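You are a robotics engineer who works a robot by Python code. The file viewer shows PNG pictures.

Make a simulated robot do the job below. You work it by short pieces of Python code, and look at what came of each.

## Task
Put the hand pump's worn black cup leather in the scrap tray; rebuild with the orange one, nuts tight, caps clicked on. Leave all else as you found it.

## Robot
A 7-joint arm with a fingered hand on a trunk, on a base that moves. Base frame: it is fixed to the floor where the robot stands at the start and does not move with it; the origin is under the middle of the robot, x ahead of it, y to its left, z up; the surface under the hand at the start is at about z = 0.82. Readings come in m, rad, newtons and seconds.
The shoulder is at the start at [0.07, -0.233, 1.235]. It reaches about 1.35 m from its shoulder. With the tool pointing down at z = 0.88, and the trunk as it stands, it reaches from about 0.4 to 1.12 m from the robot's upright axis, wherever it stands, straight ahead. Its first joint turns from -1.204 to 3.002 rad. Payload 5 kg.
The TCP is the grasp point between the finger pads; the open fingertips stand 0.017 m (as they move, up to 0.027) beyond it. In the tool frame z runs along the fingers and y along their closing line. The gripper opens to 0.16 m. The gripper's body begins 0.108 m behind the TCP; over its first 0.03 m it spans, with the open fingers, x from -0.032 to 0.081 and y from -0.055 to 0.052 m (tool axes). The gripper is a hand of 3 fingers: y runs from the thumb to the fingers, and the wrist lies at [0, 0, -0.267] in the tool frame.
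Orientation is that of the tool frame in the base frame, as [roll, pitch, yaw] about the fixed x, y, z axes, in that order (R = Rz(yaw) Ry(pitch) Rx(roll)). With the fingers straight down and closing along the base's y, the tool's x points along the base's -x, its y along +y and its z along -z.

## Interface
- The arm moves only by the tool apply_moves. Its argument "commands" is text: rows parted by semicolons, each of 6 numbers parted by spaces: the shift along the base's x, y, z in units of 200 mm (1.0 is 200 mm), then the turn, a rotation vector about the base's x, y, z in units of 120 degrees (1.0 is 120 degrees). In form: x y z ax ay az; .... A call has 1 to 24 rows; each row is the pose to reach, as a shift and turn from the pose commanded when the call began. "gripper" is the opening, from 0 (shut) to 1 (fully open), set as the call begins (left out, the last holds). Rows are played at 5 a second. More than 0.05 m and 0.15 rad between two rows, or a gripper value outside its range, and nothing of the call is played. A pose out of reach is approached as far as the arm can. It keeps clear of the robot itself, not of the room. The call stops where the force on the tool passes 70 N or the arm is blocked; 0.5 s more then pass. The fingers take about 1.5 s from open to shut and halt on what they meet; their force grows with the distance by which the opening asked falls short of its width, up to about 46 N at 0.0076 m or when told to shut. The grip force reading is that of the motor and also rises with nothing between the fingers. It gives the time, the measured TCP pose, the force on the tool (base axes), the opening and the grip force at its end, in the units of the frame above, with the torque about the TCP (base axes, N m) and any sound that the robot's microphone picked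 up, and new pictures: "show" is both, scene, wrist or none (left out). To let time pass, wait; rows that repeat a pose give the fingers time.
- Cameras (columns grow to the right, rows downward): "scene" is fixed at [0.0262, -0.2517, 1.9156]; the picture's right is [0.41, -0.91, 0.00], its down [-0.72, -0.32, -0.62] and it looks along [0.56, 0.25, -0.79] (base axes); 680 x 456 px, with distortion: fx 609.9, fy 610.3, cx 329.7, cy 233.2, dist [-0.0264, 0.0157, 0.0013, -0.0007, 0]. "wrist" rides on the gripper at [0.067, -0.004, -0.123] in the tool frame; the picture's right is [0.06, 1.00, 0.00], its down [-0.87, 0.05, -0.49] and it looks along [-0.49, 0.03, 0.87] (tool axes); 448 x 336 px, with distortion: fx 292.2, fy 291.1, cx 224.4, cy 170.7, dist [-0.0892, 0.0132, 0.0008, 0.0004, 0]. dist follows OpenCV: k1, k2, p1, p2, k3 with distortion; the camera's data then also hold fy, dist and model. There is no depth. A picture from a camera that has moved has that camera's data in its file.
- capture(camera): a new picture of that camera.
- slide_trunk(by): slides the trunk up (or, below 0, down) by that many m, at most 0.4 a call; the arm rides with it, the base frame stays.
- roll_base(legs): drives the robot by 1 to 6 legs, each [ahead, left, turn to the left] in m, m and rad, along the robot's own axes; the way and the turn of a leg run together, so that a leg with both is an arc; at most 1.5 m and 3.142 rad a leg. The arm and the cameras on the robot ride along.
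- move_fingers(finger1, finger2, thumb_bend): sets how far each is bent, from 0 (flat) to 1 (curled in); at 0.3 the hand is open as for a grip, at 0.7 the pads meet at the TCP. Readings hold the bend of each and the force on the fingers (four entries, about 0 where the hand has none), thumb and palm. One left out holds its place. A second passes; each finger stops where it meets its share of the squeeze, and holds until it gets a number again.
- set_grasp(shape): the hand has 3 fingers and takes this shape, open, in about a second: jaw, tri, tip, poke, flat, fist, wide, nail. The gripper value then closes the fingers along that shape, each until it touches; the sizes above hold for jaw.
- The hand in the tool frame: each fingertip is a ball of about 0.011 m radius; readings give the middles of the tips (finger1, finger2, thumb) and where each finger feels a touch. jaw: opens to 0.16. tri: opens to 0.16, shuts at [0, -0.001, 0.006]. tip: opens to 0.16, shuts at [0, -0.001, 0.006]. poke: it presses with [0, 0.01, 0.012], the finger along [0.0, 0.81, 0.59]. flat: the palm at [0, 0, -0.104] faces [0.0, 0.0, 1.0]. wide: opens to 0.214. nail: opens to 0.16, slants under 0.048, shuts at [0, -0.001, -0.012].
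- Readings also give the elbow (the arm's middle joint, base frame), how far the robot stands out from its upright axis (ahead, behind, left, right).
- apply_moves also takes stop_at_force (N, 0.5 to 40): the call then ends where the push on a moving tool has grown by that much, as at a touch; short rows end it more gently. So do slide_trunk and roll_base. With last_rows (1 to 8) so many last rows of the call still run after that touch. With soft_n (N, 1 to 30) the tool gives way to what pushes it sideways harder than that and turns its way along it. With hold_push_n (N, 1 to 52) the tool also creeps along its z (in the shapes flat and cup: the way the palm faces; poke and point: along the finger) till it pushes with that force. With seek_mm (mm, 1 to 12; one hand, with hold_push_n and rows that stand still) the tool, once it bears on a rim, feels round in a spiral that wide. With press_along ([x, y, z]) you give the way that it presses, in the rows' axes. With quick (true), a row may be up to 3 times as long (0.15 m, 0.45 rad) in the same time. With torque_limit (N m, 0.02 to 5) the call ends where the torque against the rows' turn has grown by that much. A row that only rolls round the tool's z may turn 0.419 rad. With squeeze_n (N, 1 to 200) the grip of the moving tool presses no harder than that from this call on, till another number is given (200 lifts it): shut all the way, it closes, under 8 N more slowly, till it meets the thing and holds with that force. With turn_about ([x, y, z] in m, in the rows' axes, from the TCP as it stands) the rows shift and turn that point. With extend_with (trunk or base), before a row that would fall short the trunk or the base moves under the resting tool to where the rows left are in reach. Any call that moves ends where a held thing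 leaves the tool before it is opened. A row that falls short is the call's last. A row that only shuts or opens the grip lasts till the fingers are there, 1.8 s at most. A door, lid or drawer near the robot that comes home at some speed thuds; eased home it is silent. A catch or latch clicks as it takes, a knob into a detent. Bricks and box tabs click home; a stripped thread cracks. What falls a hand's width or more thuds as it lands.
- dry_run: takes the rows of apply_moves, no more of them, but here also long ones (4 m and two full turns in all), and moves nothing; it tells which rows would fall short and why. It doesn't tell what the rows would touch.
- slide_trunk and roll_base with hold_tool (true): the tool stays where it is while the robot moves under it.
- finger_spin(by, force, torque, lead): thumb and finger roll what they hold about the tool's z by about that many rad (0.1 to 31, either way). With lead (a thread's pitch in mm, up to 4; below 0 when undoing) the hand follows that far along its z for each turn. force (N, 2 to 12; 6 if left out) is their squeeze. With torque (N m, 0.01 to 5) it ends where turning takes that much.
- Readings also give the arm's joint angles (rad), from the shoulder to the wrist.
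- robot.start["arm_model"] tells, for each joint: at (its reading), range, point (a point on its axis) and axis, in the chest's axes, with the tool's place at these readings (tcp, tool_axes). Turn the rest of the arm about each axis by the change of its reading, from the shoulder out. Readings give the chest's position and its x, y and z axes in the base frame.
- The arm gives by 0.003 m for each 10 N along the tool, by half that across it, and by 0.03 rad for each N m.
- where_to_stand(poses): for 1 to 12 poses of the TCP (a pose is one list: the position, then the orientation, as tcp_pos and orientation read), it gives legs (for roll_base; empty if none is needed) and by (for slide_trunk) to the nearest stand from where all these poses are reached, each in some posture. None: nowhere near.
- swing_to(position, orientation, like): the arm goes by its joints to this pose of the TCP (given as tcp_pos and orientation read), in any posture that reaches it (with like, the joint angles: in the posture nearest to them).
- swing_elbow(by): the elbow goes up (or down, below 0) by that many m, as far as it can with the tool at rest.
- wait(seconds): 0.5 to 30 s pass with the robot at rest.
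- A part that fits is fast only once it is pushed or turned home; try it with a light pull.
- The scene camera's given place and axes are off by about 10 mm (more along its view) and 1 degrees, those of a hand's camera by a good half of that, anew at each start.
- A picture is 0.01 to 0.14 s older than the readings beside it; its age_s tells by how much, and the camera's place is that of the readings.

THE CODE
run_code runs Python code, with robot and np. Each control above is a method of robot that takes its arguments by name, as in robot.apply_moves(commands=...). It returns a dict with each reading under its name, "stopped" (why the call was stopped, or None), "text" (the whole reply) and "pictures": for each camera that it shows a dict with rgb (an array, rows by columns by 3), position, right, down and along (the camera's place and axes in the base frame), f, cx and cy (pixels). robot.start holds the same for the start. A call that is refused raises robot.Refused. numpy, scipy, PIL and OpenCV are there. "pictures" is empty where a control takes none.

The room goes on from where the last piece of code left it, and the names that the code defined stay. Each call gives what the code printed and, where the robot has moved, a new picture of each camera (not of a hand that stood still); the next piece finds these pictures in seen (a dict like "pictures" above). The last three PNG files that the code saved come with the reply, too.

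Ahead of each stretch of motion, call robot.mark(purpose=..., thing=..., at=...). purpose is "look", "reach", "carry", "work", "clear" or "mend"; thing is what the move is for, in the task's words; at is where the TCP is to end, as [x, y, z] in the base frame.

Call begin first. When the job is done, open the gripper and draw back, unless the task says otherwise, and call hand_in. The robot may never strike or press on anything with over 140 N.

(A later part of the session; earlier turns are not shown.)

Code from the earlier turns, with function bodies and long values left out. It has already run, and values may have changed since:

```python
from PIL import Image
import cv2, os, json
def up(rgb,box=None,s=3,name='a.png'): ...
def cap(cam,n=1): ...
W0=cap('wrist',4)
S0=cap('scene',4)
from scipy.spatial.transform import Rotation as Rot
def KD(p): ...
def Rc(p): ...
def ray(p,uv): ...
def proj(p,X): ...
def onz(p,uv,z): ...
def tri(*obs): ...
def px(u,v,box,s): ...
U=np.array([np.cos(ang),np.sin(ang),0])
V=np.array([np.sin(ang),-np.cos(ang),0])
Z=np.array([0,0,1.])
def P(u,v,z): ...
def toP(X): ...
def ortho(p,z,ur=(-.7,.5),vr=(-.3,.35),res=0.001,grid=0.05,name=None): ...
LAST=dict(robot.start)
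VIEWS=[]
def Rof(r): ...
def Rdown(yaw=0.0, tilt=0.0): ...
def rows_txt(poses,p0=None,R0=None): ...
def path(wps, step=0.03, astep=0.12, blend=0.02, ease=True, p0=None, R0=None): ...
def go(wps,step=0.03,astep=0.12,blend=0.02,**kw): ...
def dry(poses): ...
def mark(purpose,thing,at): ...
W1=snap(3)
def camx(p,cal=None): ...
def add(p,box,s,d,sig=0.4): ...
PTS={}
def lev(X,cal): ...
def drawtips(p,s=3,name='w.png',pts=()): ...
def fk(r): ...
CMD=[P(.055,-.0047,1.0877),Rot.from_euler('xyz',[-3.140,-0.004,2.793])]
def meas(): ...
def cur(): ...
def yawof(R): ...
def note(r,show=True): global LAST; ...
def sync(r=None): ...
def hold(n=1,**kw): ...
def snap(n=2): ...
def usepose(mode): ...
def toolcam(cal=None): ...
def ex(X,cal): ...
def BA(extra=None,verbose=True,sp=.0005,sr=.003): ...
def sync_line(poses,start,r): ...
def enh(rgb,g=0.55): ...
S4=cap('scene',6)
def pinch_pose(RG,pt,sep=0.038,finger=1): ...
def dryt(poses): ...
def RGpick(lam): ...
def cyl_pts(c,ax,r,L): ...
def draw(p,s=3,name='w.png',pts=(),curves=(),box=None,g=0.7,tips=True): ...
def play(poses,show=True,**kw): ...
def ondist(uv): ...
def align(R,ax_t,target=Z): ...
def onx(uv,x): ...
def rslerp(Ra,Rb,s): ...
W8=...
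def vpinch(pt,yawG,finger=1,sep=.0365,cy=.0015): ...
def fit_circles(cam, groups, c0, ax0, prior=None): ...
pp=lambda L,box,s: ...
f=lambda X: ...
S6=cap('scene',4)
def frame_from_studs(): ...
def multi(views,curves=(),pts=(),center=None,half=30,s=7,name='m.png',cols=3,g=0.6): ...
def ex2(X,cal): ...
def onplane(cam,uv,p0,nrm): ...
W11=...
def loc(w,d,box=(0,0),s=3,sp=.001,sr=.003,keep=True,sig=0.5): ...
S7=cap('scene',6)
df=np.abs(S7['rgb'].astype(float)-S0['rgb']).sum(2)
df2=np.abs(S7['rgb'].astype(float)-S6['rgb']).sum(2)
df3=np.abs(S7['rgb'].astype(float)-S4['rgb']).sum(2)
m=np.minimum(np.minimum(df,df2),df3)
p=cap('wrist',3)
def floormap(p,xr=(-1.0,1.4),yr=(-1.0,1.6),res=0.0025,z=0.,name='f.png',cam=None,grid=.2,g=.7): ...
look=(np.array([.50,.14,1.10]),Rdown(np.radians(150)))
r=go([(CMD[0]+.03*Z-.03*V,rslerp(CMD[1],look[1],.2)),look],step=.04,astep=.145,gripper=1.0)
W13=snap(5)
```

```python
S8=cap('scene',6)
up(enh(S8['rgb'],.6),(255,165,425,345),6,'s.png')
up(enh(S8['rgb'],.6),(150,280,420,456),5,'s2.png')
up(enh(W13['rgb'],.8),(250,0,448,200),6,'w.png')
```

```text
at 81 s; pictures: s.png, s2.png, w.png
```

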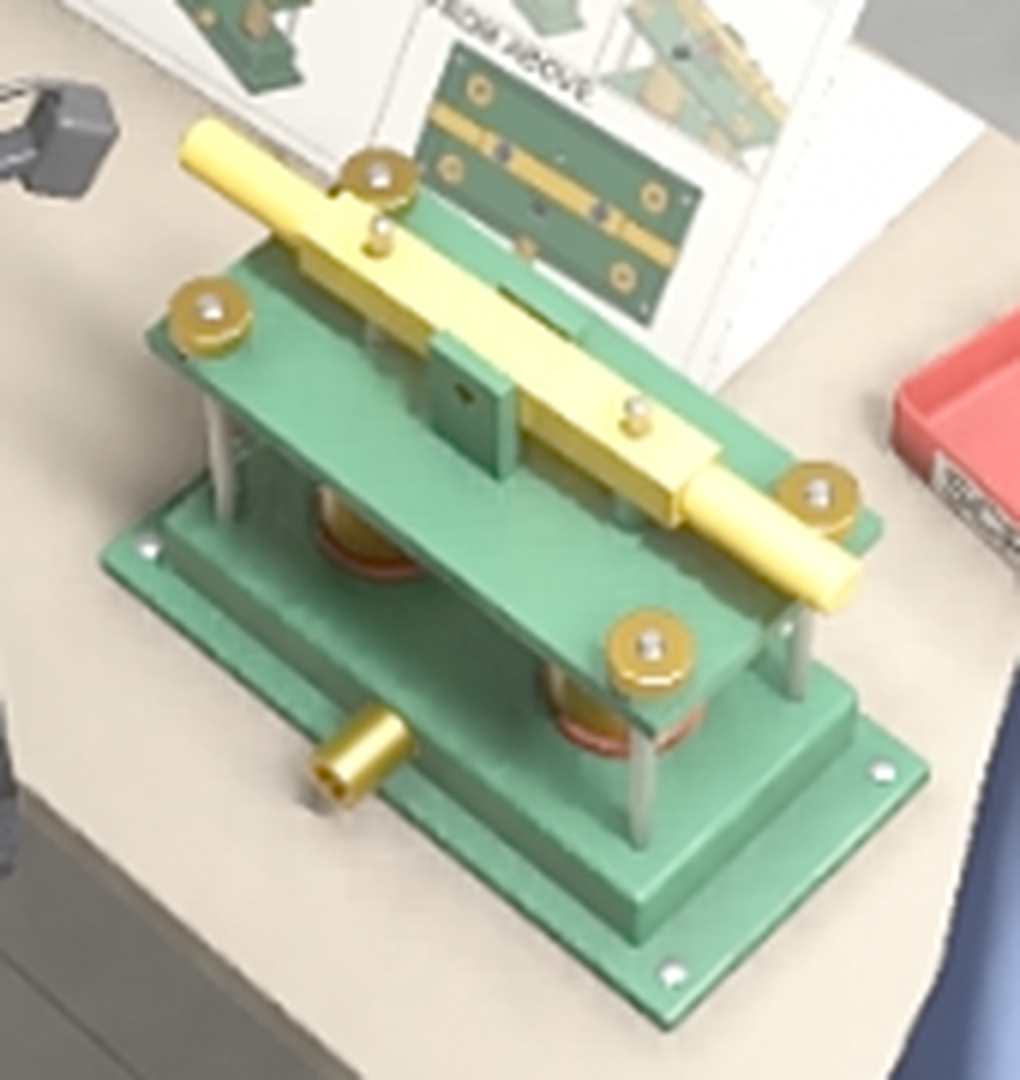

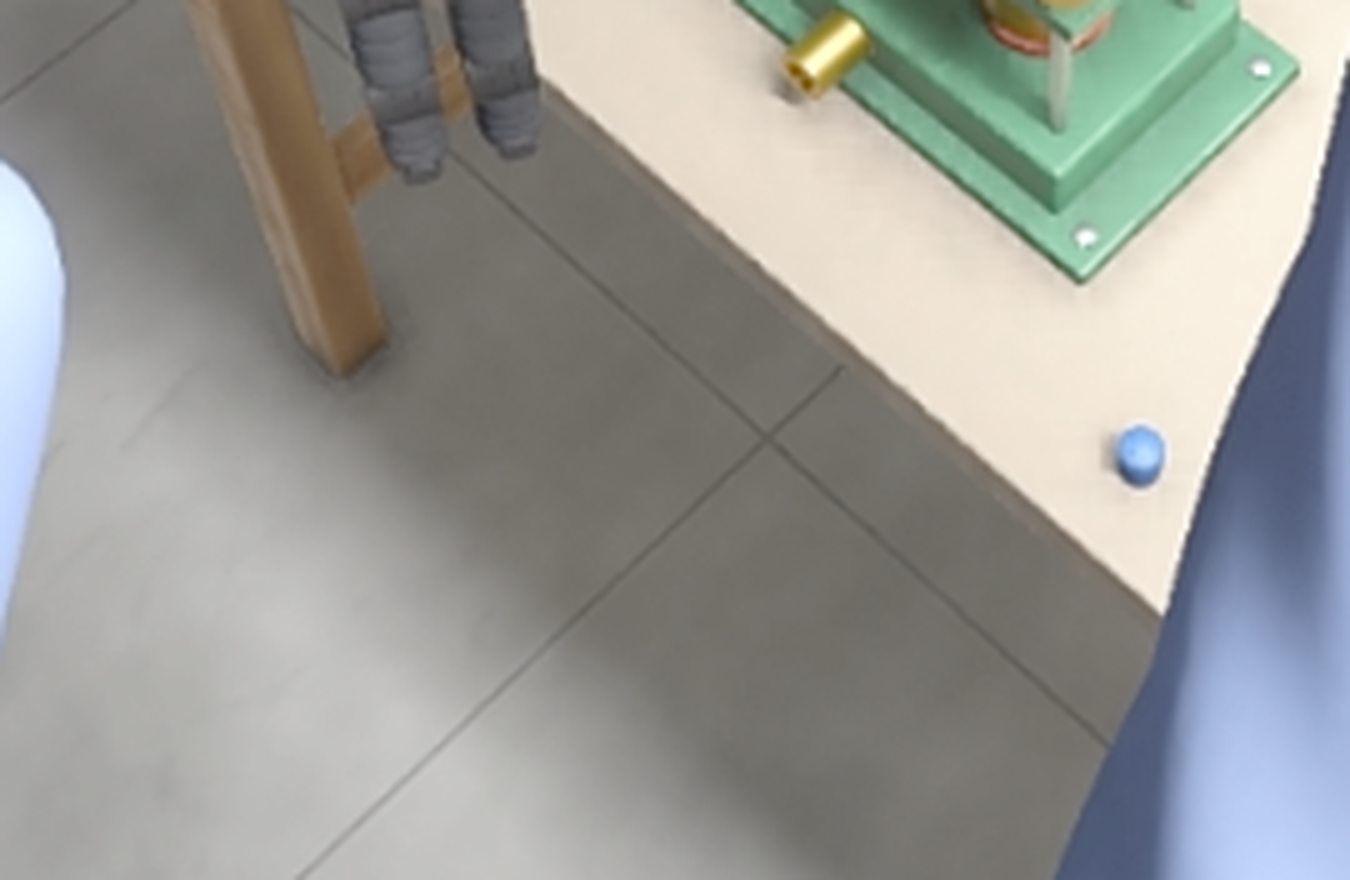

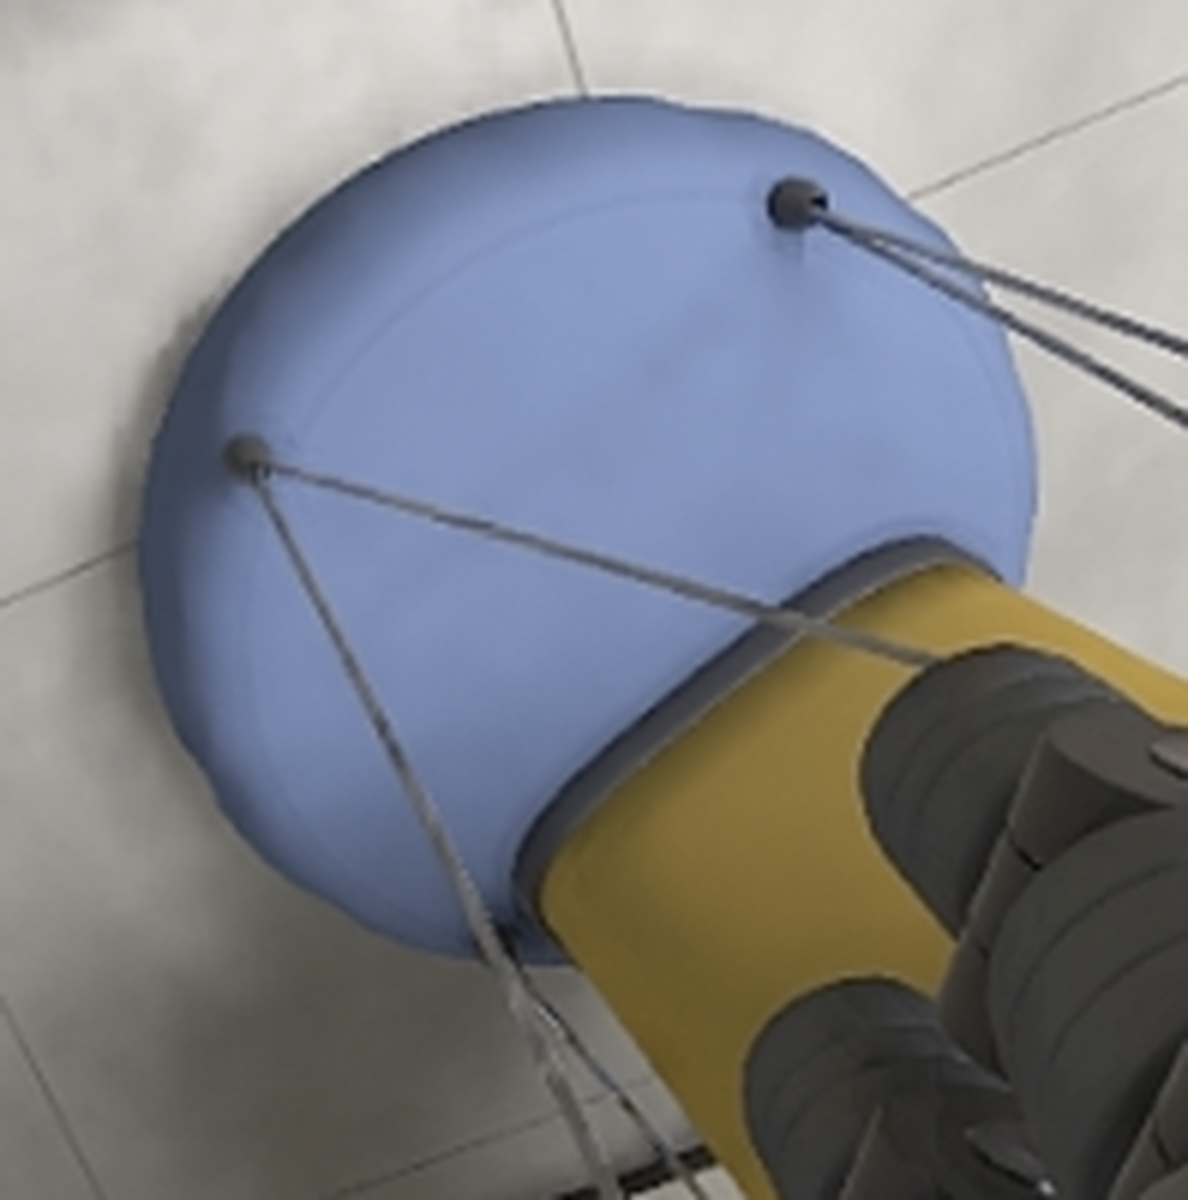

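```python
look=(np.array([.47,.08,1.10]),Rdown(np.radians(265)))
mark('look','pivot pin',look[0])
r=go([look],step=.04,astep=.145)
W14=snap(5); W14['tcp'],W14['R']=W14['cmd']
up(enh(W14['rgb'],.7),None,3,'w.png'); floormap(W14,yr=(-1.6,1.0))
```

```text
t=84.3 P [ -36.5 -234.5 1100.3] cmd [ -36.4 -234.2 1100. ] yaw -94.7 dR [-0.    -0.002  0.005] F [-0.2  0.1  0.1] T [ 0.    0.03 -0.02] op 0.1591 ff 0.0 [0.1, 0.0, 0.0, 0.0, 0.0, 0.1] | stop: None
    ["joints allow a turn about the tool's z of: [5.236, -0.873]"]
   cam-tcp [ -36.5 -233.3 1102.6]
at 84 s; pictures: scene, wrist, w.png, f.png
```

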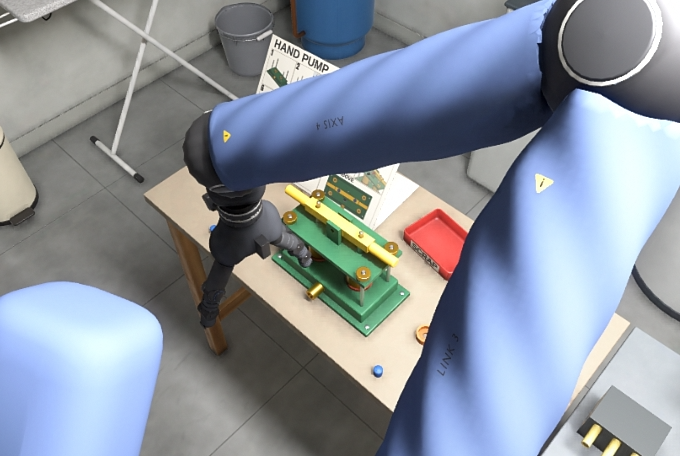

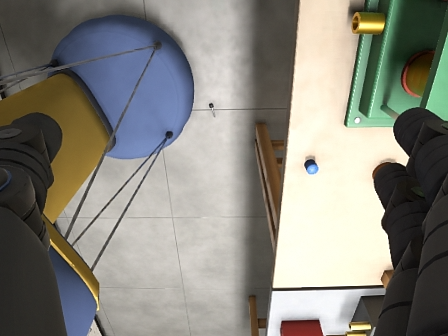

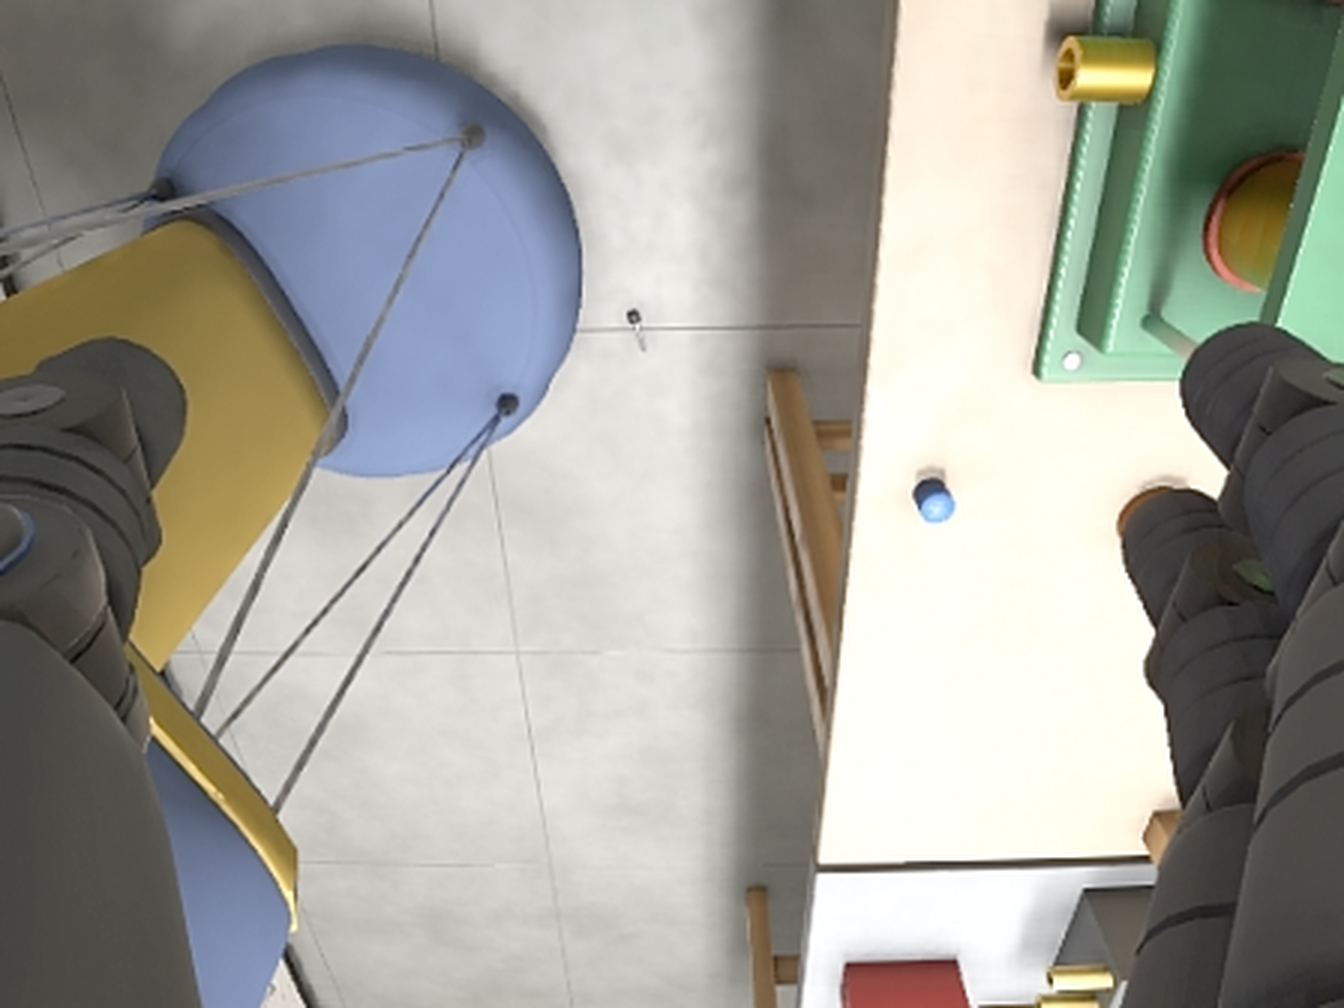

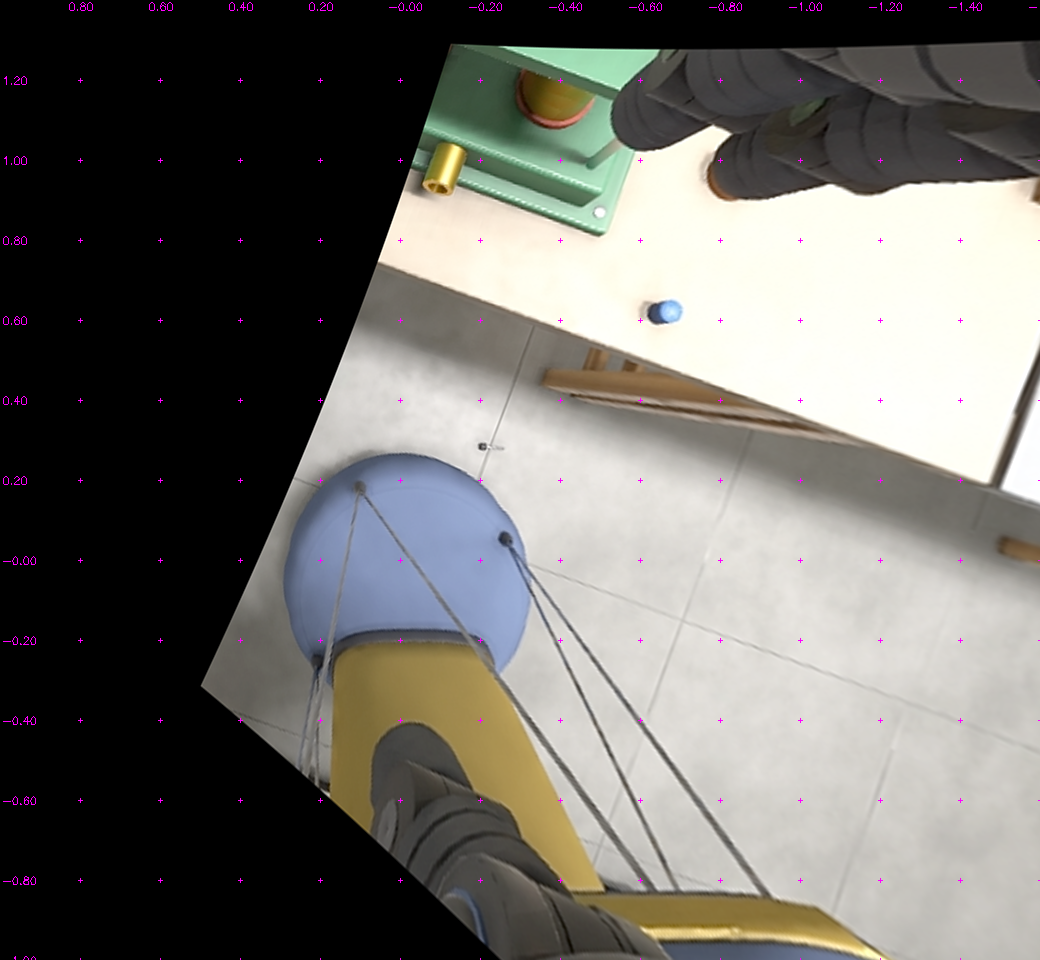

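```python
up(enh(W14['rgb'],1.0),(195,90,230,125),24,'w.png')
cw=camx(W14); print(onz(cw,px(634,317,(0,0),3),.009),onz(cw,px(644,349,(0,0),3),.004))
for yw in (0,90,180,270):
    R=Rot.from_euler('xyz',[np.pi,0,np.radians(yw)])
    print(yw,robot.where_to_stand(poses=[[.285,-.21,.02]+list(R.as_euler('xyz')),[.285,-.21,.15]+list(R.as_euler('xyz'))])['text'])
print(LAST['text'])
```

```text
[ 0.2868 -0.2038  0.009 ] [ 0.2811 -0.2553  0.004 ]
0 legs: []
by: -0.1
90 legs: [[0.0, 0.075, 0.0]]
by: -0.1
180 legs: [[0.0, 0.075, 0.0]]
by: -0.1
270 legs: [[0.0, 0.075, 0.0]]
by: -0.1
t: 84.3
tcp_pos: [0.4697, 0.08, 1.1003]
orientation: [3.141, 0.002, 1.141]
force: [0.0, -0.2, 0.1]
ft_torque: [0.03, -0.01, -0.02]
opening: 0.1591
finger_force: 0.0
shape: tip
bend: [0.3, 0.3, 0.3]
finger forces: [0.1, 0.0, 0.0, 0.0, 0.0, 0.1]
fingertips: [[0.0145, 0.091, 0.006], [-0.0157, 0.0898, 0.006], [-0.0003, -0.0918, 0.0051]]
joint angles: [2.564, 0.162, -2.044, 2.262, -0.726, 0.588, -2.164]
elbow: [0.3897, -0.29, 1.6929]
joints allow a turn about the tool's z of: [5.236, -0.873]
trunk travel left (down, up): [-0.623, 0.317]
robot x, y, heading: [0.0018, 0.0016, -0.001]
stands out: [0.575, 0.28, 0.28, 0.393]
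chest position: [0.0047, -0.0024, 1.2326]
chest axes: [[1.0, 0.0, -0.0031], [0.0, 1.0, 0.0017], [0.0031, -0.0017, 1.0]]
at 84 s; pictures: scene, wrist, w.png
```

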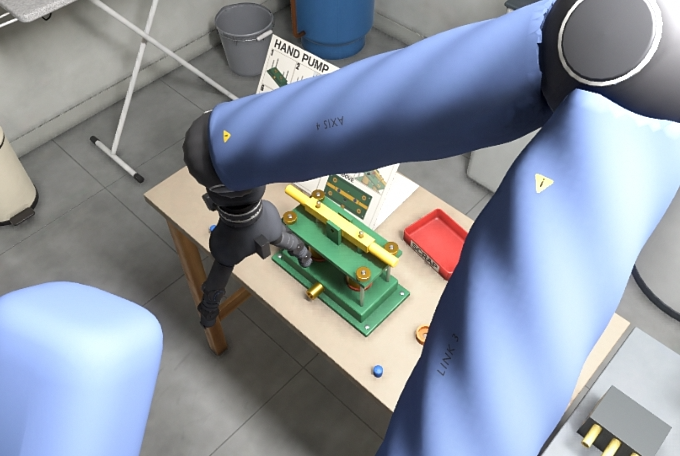

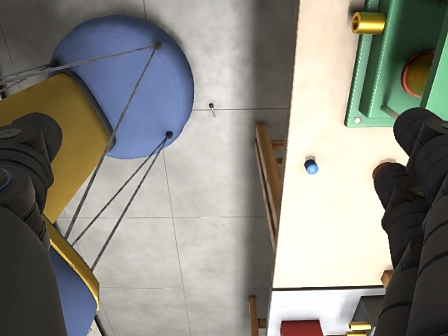

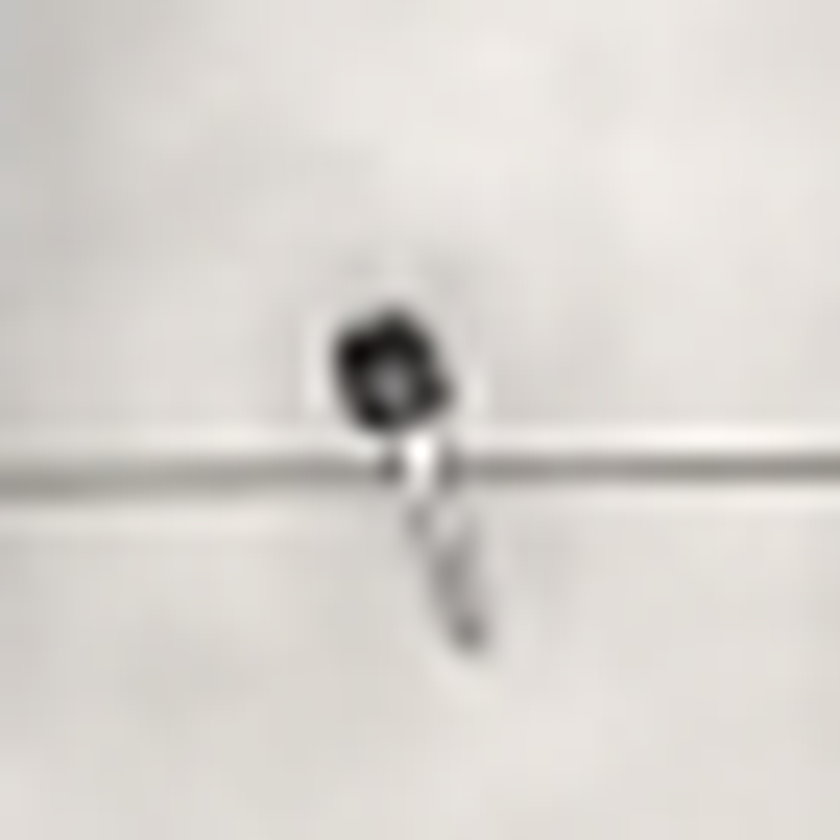

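```python
c0=PTS['C']*[1,1,0]
multi([W0,W1,W8,W11,S0,S8],curves=cyl_pts(c0+.9671*Z,Z,.014,.012),pts=[PTS['C']],center=c0+.975*Z,half=32,g=.8)
lv=(P(-.042,.0066,1.007),Rdown(np.pi/2))
mark('reach','lever',lv[0])
ps=path([(P(-.042,-.02,1.085),rslerp(Rdown(np.radians(265)),Rdown(np.radians(100)),.97)),(lv[0]+.035*Z,lv[1])],step=.04,astep=.145,blend=.02)
print(len(ps),[round(yawof(R)) for _,R in ps],dryt(ps[:24]))
```

```text
(66, 15) (6, 11) (130, 0) (47, 2) (331, 242) (331, 242) 
23 [-99, -108, -116, -124, -132, -140, -148, -156, -165, -173, 179, 171, 163, 155, 147, 138, 130, 122, 114, 106, 98, 92, 90] every row is in reach
at 84 s; pictures: scene, wrist, m.png
```

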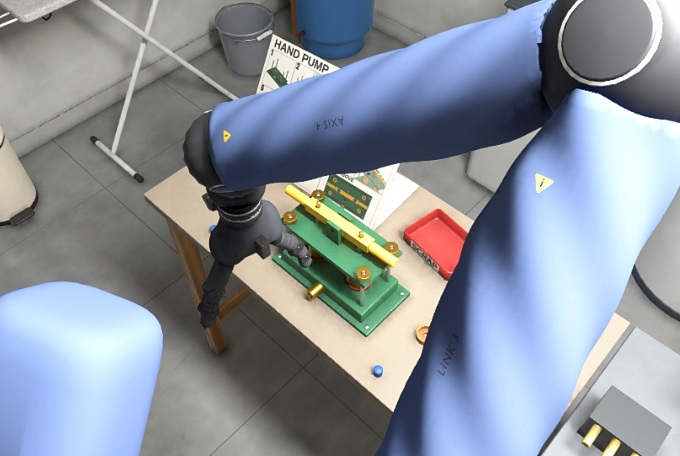

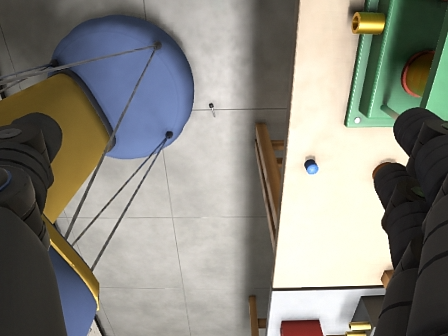

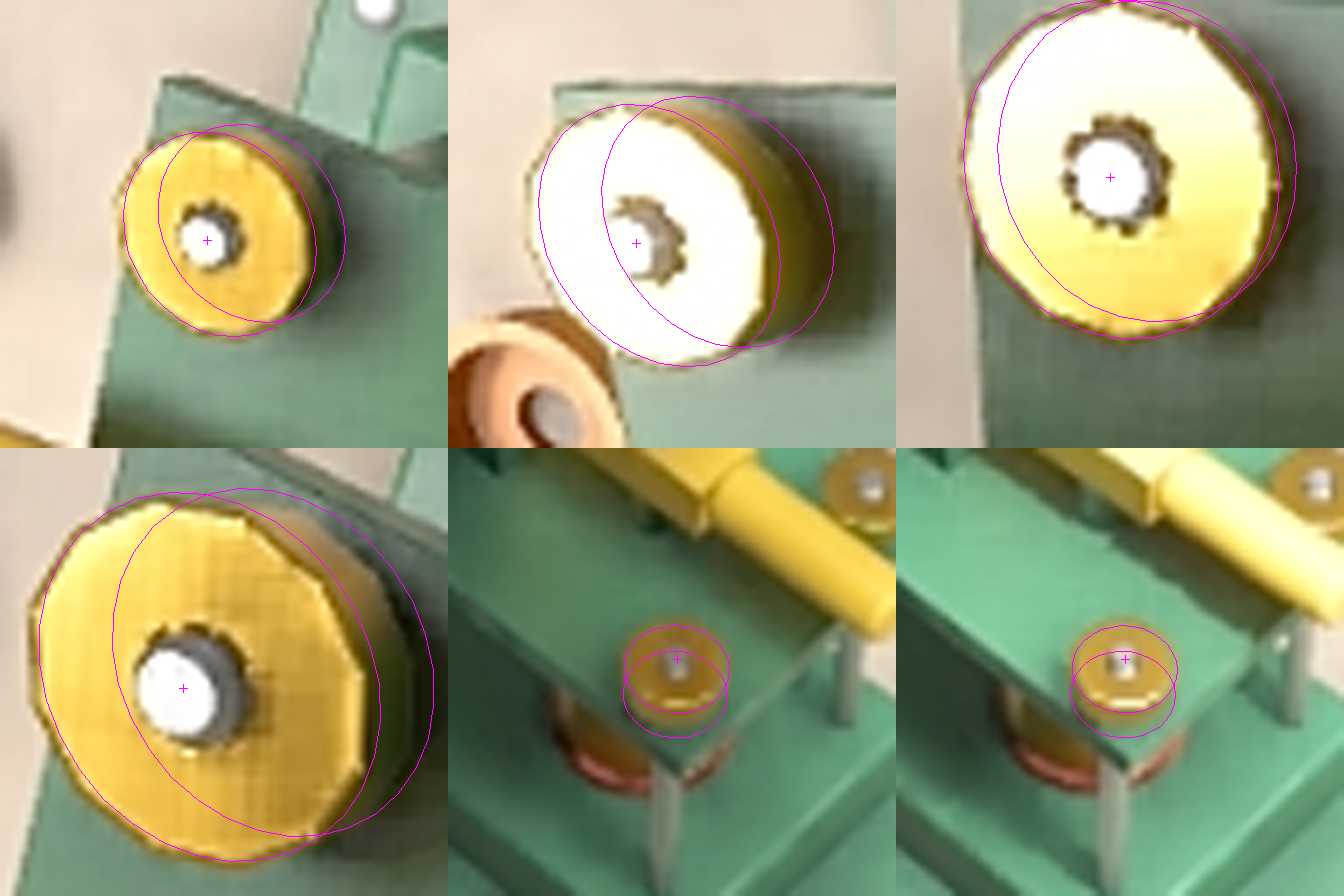

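```python
r=play(ps,gripper=0.26,squeeze_n=7); print(r['fingertips'],r['joint angles'])
W15=snap(3); W15['tcp'],W15['R']=W15['cmd']
draw(W15,g=0.8,pts=list(PTS.values()))
```

```text
t=89.3 P [ -42.2    7.6 1041.6] cmd [ -42.     6.6 1042. ] yaw 90.2 dR [0.001 0.003 0.003] F [-1.3 -0.4  0.3] T [-0.03 -0.02  0.04] op 0.0412 ff 0.1 [0.0, 0.0, 0.1, 0.1, 0.1, 0.0] | stop: None
    ["joints allow a turn about the tool's z of: [2.618, -3.491]"]
[[0.0152, 0.0308, 0.0067], [-0.0151, 0.0314, 0.0072], [-0.0003, -0.0329, 0.0048]] [2.253, 0.305, -2.124, 1.918, -1.049, 0.497, 0.337]
   cam-tcp [ -41.     8.3 1042.2]
at 89 s; pictures: scene, wrist, w.png
```

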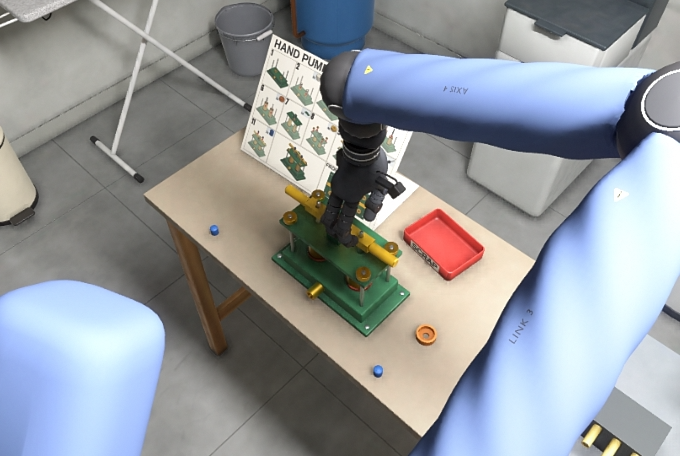

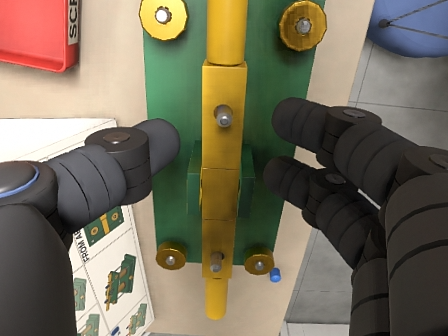

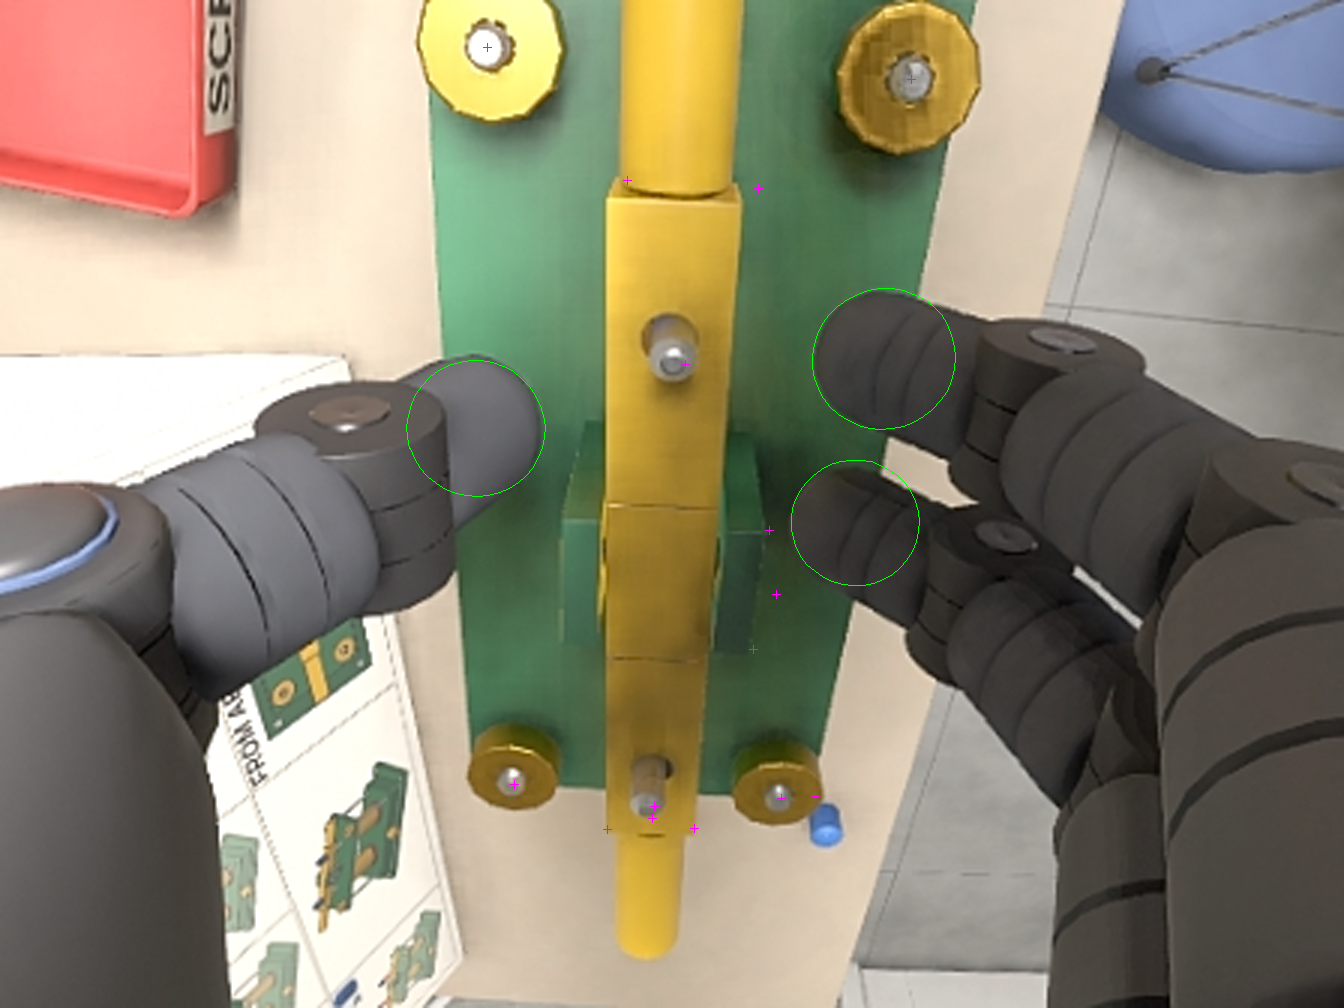

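```python
d=loc(W15,dict(D=(486,46),C=(912,77),B=(512,781),A=(779,796)))
cw=camx(W15)
LC=[toP(onz(cw,px(*uv,(0,0),3),1.0114))*1000 for uv in ((607,197),(741,203),(608,833),(696,834))]; print(np.round(LC,1))
add(W15,(0,0),3,dict(cap1=(827,831)),0.7); add(S8,(0,0),1,dict(),0.7)
vc=(LC[0][1]+LC[1][1])/2*.78+(LC[2][1]+LC[3][1])/2*.22
tg=P(-.0425,vc/1000,1.0075)-d
r=go([(tg+.02*Z,None),(tg,None)],step=.008,stop_at_force=2.5,blend=.005)
r=hold(1,gripper=0.0); print(r['fingertips'])
r=hold(2); print(r['fingertips'])
p=snap(2); VIEWS.pop(); p['tcp'],p['R']=p['cmd'][0]+d,p['cmd'][1]; draw(p,g=.8)
```

```text
loc d [ 0.1 -0.2  0.2] [-0.0002  0.0017  0.0018] res px [ 0.1 -0.4 -0.4  0.2  0.1  0.3  0.3  0. ]
[[ -74.1   21.2 1011.4]
 [ -74.7   -1.6 1011.4]
 [  87.7   16.6 1011.4]
 [  86.2   -6.7 1011.4]]
t=91.3 P [ -42.5    7.3 1007.7] cmd [ -42.6    8.9 1007.3] yaw 90.2 dR [0.001 0.004 0.003] F [-0.   0.2  0.7] T [ 0.   -0.02 -0.01] op 0.0412 ff 0.2 [0.1, 0.1, 0.0, 0.1, 0.1, 0.0] | stop: None
    ["joints allow a turn about the tool's z of: [2.618, -3.491]"]
t=92.6 P [ -42.5    7.1 1007.6] cmd [ -42.6    8.9 1007.3] yaw 90.2 dR [0.002 0.004 0.003] F [-0.2 -1.3  0.2] T [-0.02 -0.02  0.01] op 0.0194 ff 6.8 [1.8, 3.2, 0.0, 0.0, 3.9, 0.1] | stop: None
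    ['mean force: [-0.12, 0.19, -0.07]', 'touch: [[0.0146, 0.0113, 0.0064], [-0.0151, 0.0113, 0.0068], [-0.0001, -0.0125, 0.0043]]', "joints allow a turn about the tool's z of: [2.618, -3.491]"]
[[0.0153, 0.0202, 0.0067], [-0.0148, 0.0199, 0.0066], [-0.0003, -0.0212, 0.005]]
t=93.1 P [ -42.5    7.1 1007.5] cmd [ -42.6    8.9 1007.3] yaw 90.2 dR [0.002 0.004 0.003] F [-0.7 -0.4 -0.9] T [ 0.02 -0.02  0.02] op 0.0188 ff 6.8 [2.7, 4.5, 0.0, 0.0, 5.7, 0.1] | stop: None
    ['mean force: [-1.28, 0.41, 0.45]', 'touch: [[0.0144, 0.0109, 0.0052], [-0.0152, 0.0108, 0.0074], [0.0, -0.0117, 0.0054]]', "joints allow a turn about the tool's z of: [2.618, -3.491]"]
[[0.0141, 0.0189, 0.0065], [-0.0148, 0.0199, 0.0066], [-0.0003, -0.0212, 0.005]]
   cam-tcp [ -41.4    8.6 1009.3]
at 93 s; pictures: scene, wrist, w.png
```

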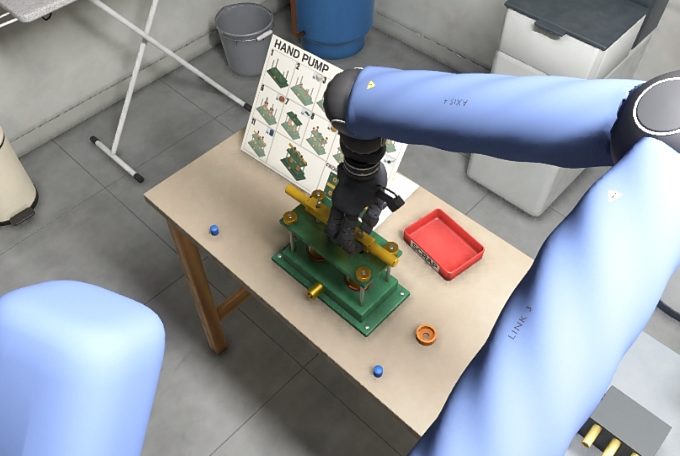

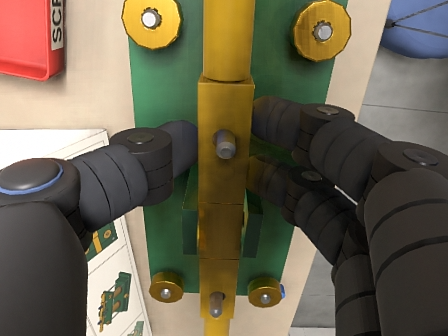

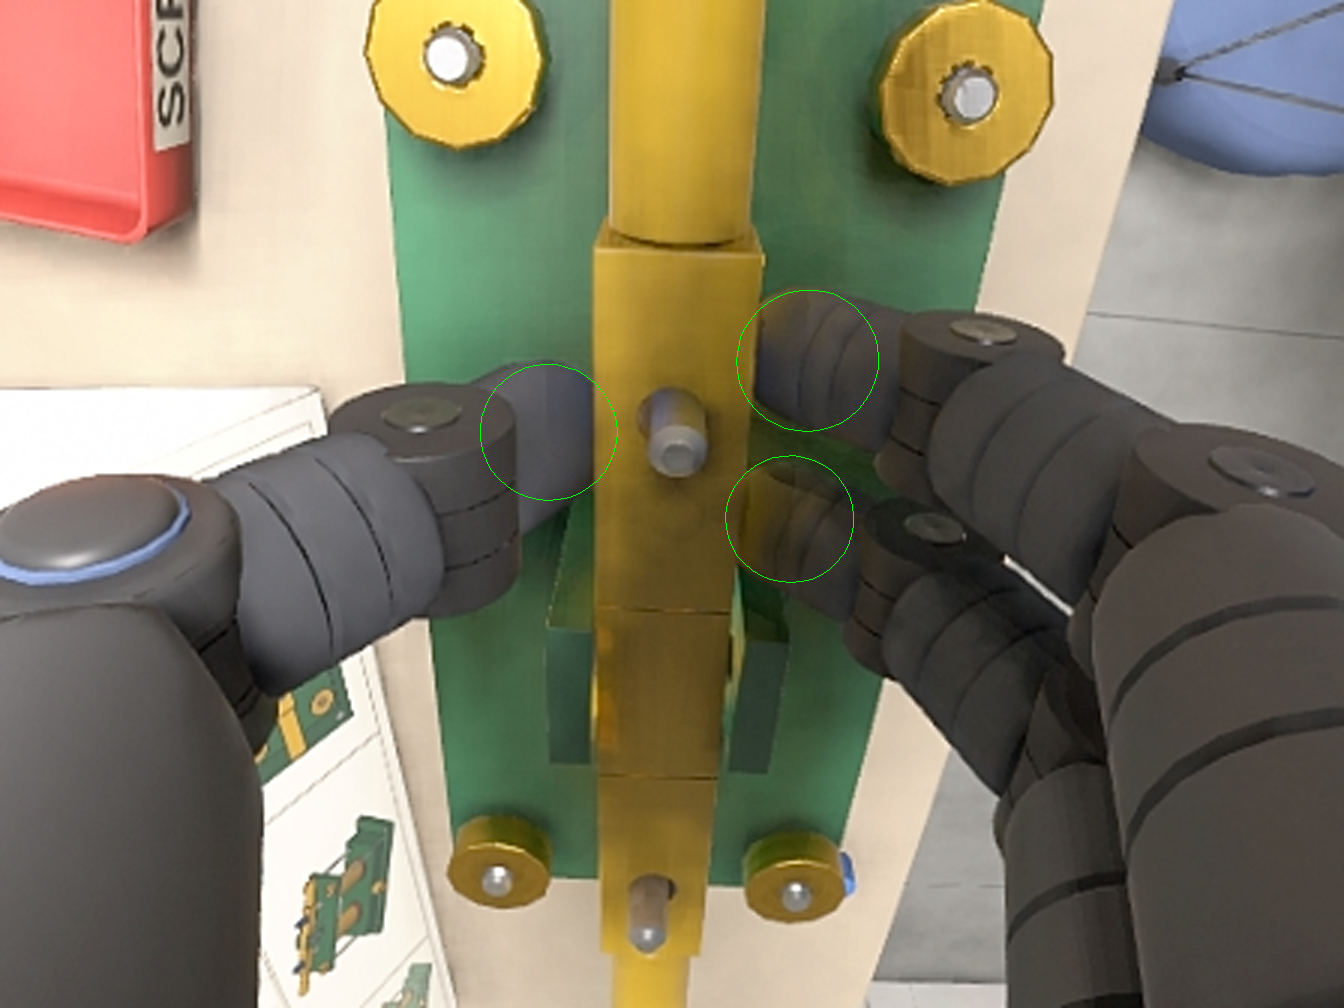

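```python
WL0=p; F0=np.array(LAST['force'])
mark('carry','lever',P(.29,.03,.836))
r=hold(2,squeeze_n=24); print(r['fingertips'])
LEVGRIP=cur()
r=go([(CMD[0]+.012*Z,None)],step=.003,stop_at_force=10)
r=note(robot.wait(seconds=0.5))
p=snap(2); VIEWS.pop(); p['tcp'],p['R']=p['cmd'][0]+d,p['cmd'][1]; draw(p,g=.8)
up(cap('scene',2)['rgb'],(265,160,420,310),7,'s.png')
```

```text
t=93.8 P [ -42.6    7.2 1007.2] cmd [ -42.6    8.9 1007.3] yaw 90.2 dR [0.002 0.004 0.003] F [-0.9 -0.2  0.4] T [0.04 0.01 0.05] op 0.0184 ff 24.1 [10.0, 11.8, 0.0, 0.0, 21.1, 0.0] | stop: None
    ['mean force: [-1.0, 0.28, 0.37]', 'touch: [[0.0149, 0.0114, 0.0061], [-0.0148, 0.0125, 0.0055], [0.0006, -0.0118, 0.0035]]', "joints allow a turn about the tool's z of: [2.618, -3.491]"]
[[0.0141, 0.0189, 0.0065], [-0.0151, 0.0191, 0.0063], [-0.0005, -0.0205, 0.0038]]
t=95.2 P [ -42.7    8.7 1018.8] cmd [ -42.6    8.9 1019.3] yaw 90.2 dR [0.002 0.001 0.003] F [-0.8 -0.4 -2.8] T [ 0.02 -0.11  0.02] op 0.0184 ff 23.6 [11.7, 11.0, 0.0, 0.0, 21.8, 0.1] | stop: None
    ['touch: [[0.015, 0.011, 0.0063], [-0.015, 0.0106, 0.006], [-0.0007, -0.012, 0.0035]]', "joints allow a turn about the tool's z of: [2.618, -3.491]"]
t=95.7 P [ -42.6    8.6 1018.8] cmd [ -42.6    8.9 1019.3] yaw 90.2 dR [ 0.002 -0.002  0.003] F [ 0.3 -0.9 -3.1] T [ 0.02 -0.14  0.04] op 0.0184 ff 24.3 [11.7, 11.0, 0.1, 0.0, 21.8, 0.0] | stop: None
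    ['mean force: [-1.09, 0.4, -2.72]', 'touch: [[0.0149, 0.0112, 0.0059], [-0.0159, 0.0117, 0.0067], [-0.0005, -0.0118, 0.004]]']
   cam-tcp [ -43.     9.1 1018.2]
at 96 s; pictures: scene, wrist, w.png, s.png
```

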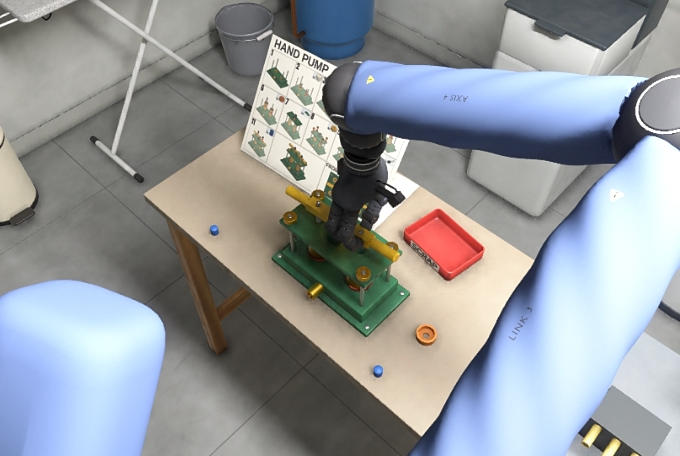

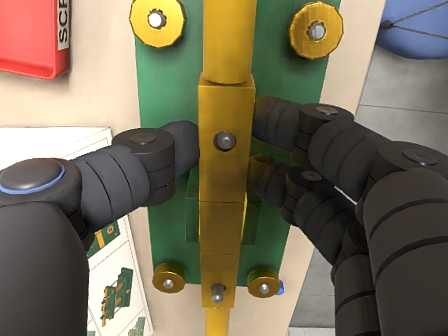

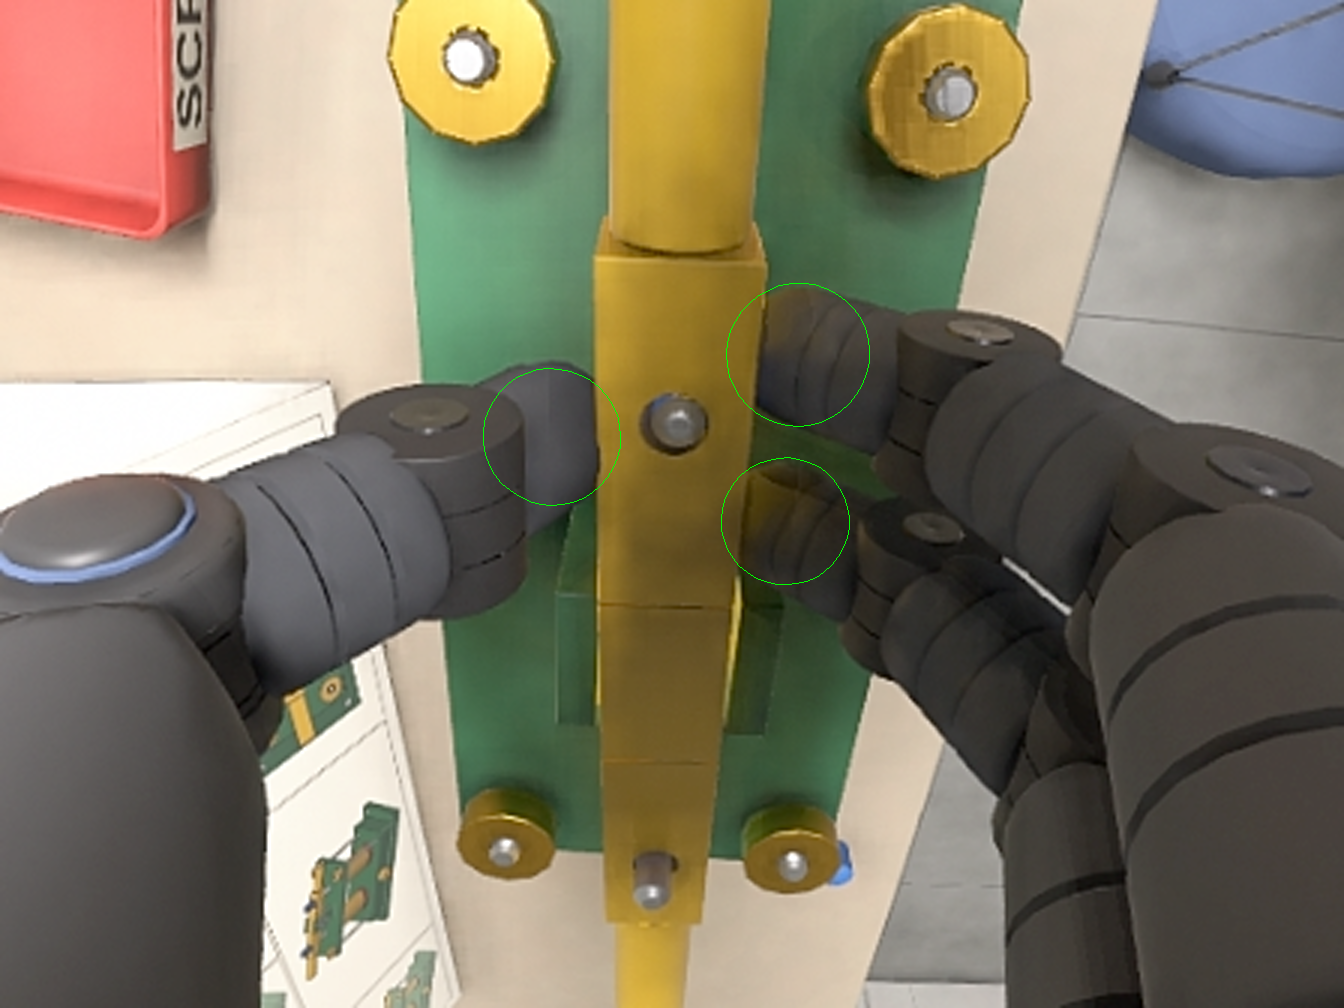

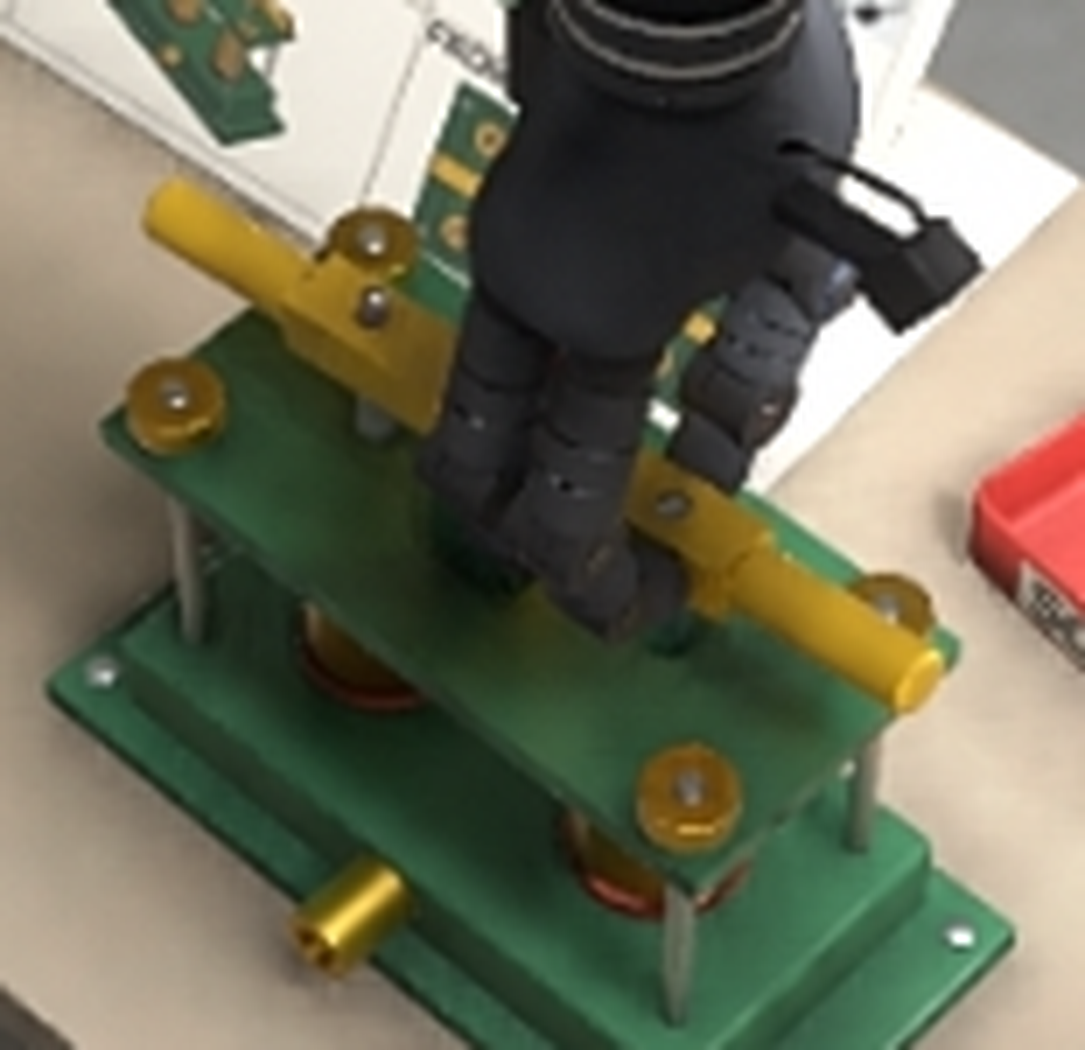

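```python
def raise_left(R,a):  # turn so that the +U end goes up
    return Rot.from_rotvec(np.cross(U,Z)*a)*R
Rl=raise_left(Rdown(np.pi/2),np.radians(4))
p0=CMD[0].copy()
r=play([(p0+.001*Z,rslerp(CMD[1],Rl,.5)),(p0+.003*Z,Rl)]+[(p0+z*Z,Rl) for z in (.007,.012,.017,.022,.028,.035,.042)],squeeze_n=42,stop_at_force=8)
p=snap(2); VIEWS.pop(); p['tcp'],p['R']=p['cmd'][0]+d,p['cmd'][1]; draw(p,g=.8); WL1=p
up(cap('scene',2)['rgb'],(265,160,420,310),7,'s.png')
```

```text
t=98.1 P [ -42.3    9.9 1061.7] cmd [ -42.6    8.9 1061.3] yaw 90.2 dR [-0.001 -0.006  0.004] F [ 0.5 -0.3 -1.6] T [ 0.   -0.14  0.02] op 0.0184 ff 42.3 [19.6, 18.9, 0.0, 0.0, 38.8, 0.0] | stop: None
    ['touch: [[0.0147, 0.0109, 0.0045], [-0.0141, 0.0123, 0.0063], [-0.0006, -0.0119, 0.0037]]', "joints allow a turn about the tool's z of: [2.618, -3.491]"]
   cam-tcp [ -41.5   10.8 1063.1]
at 98 s; pictures: scene, wrist, w.png, s.png
```

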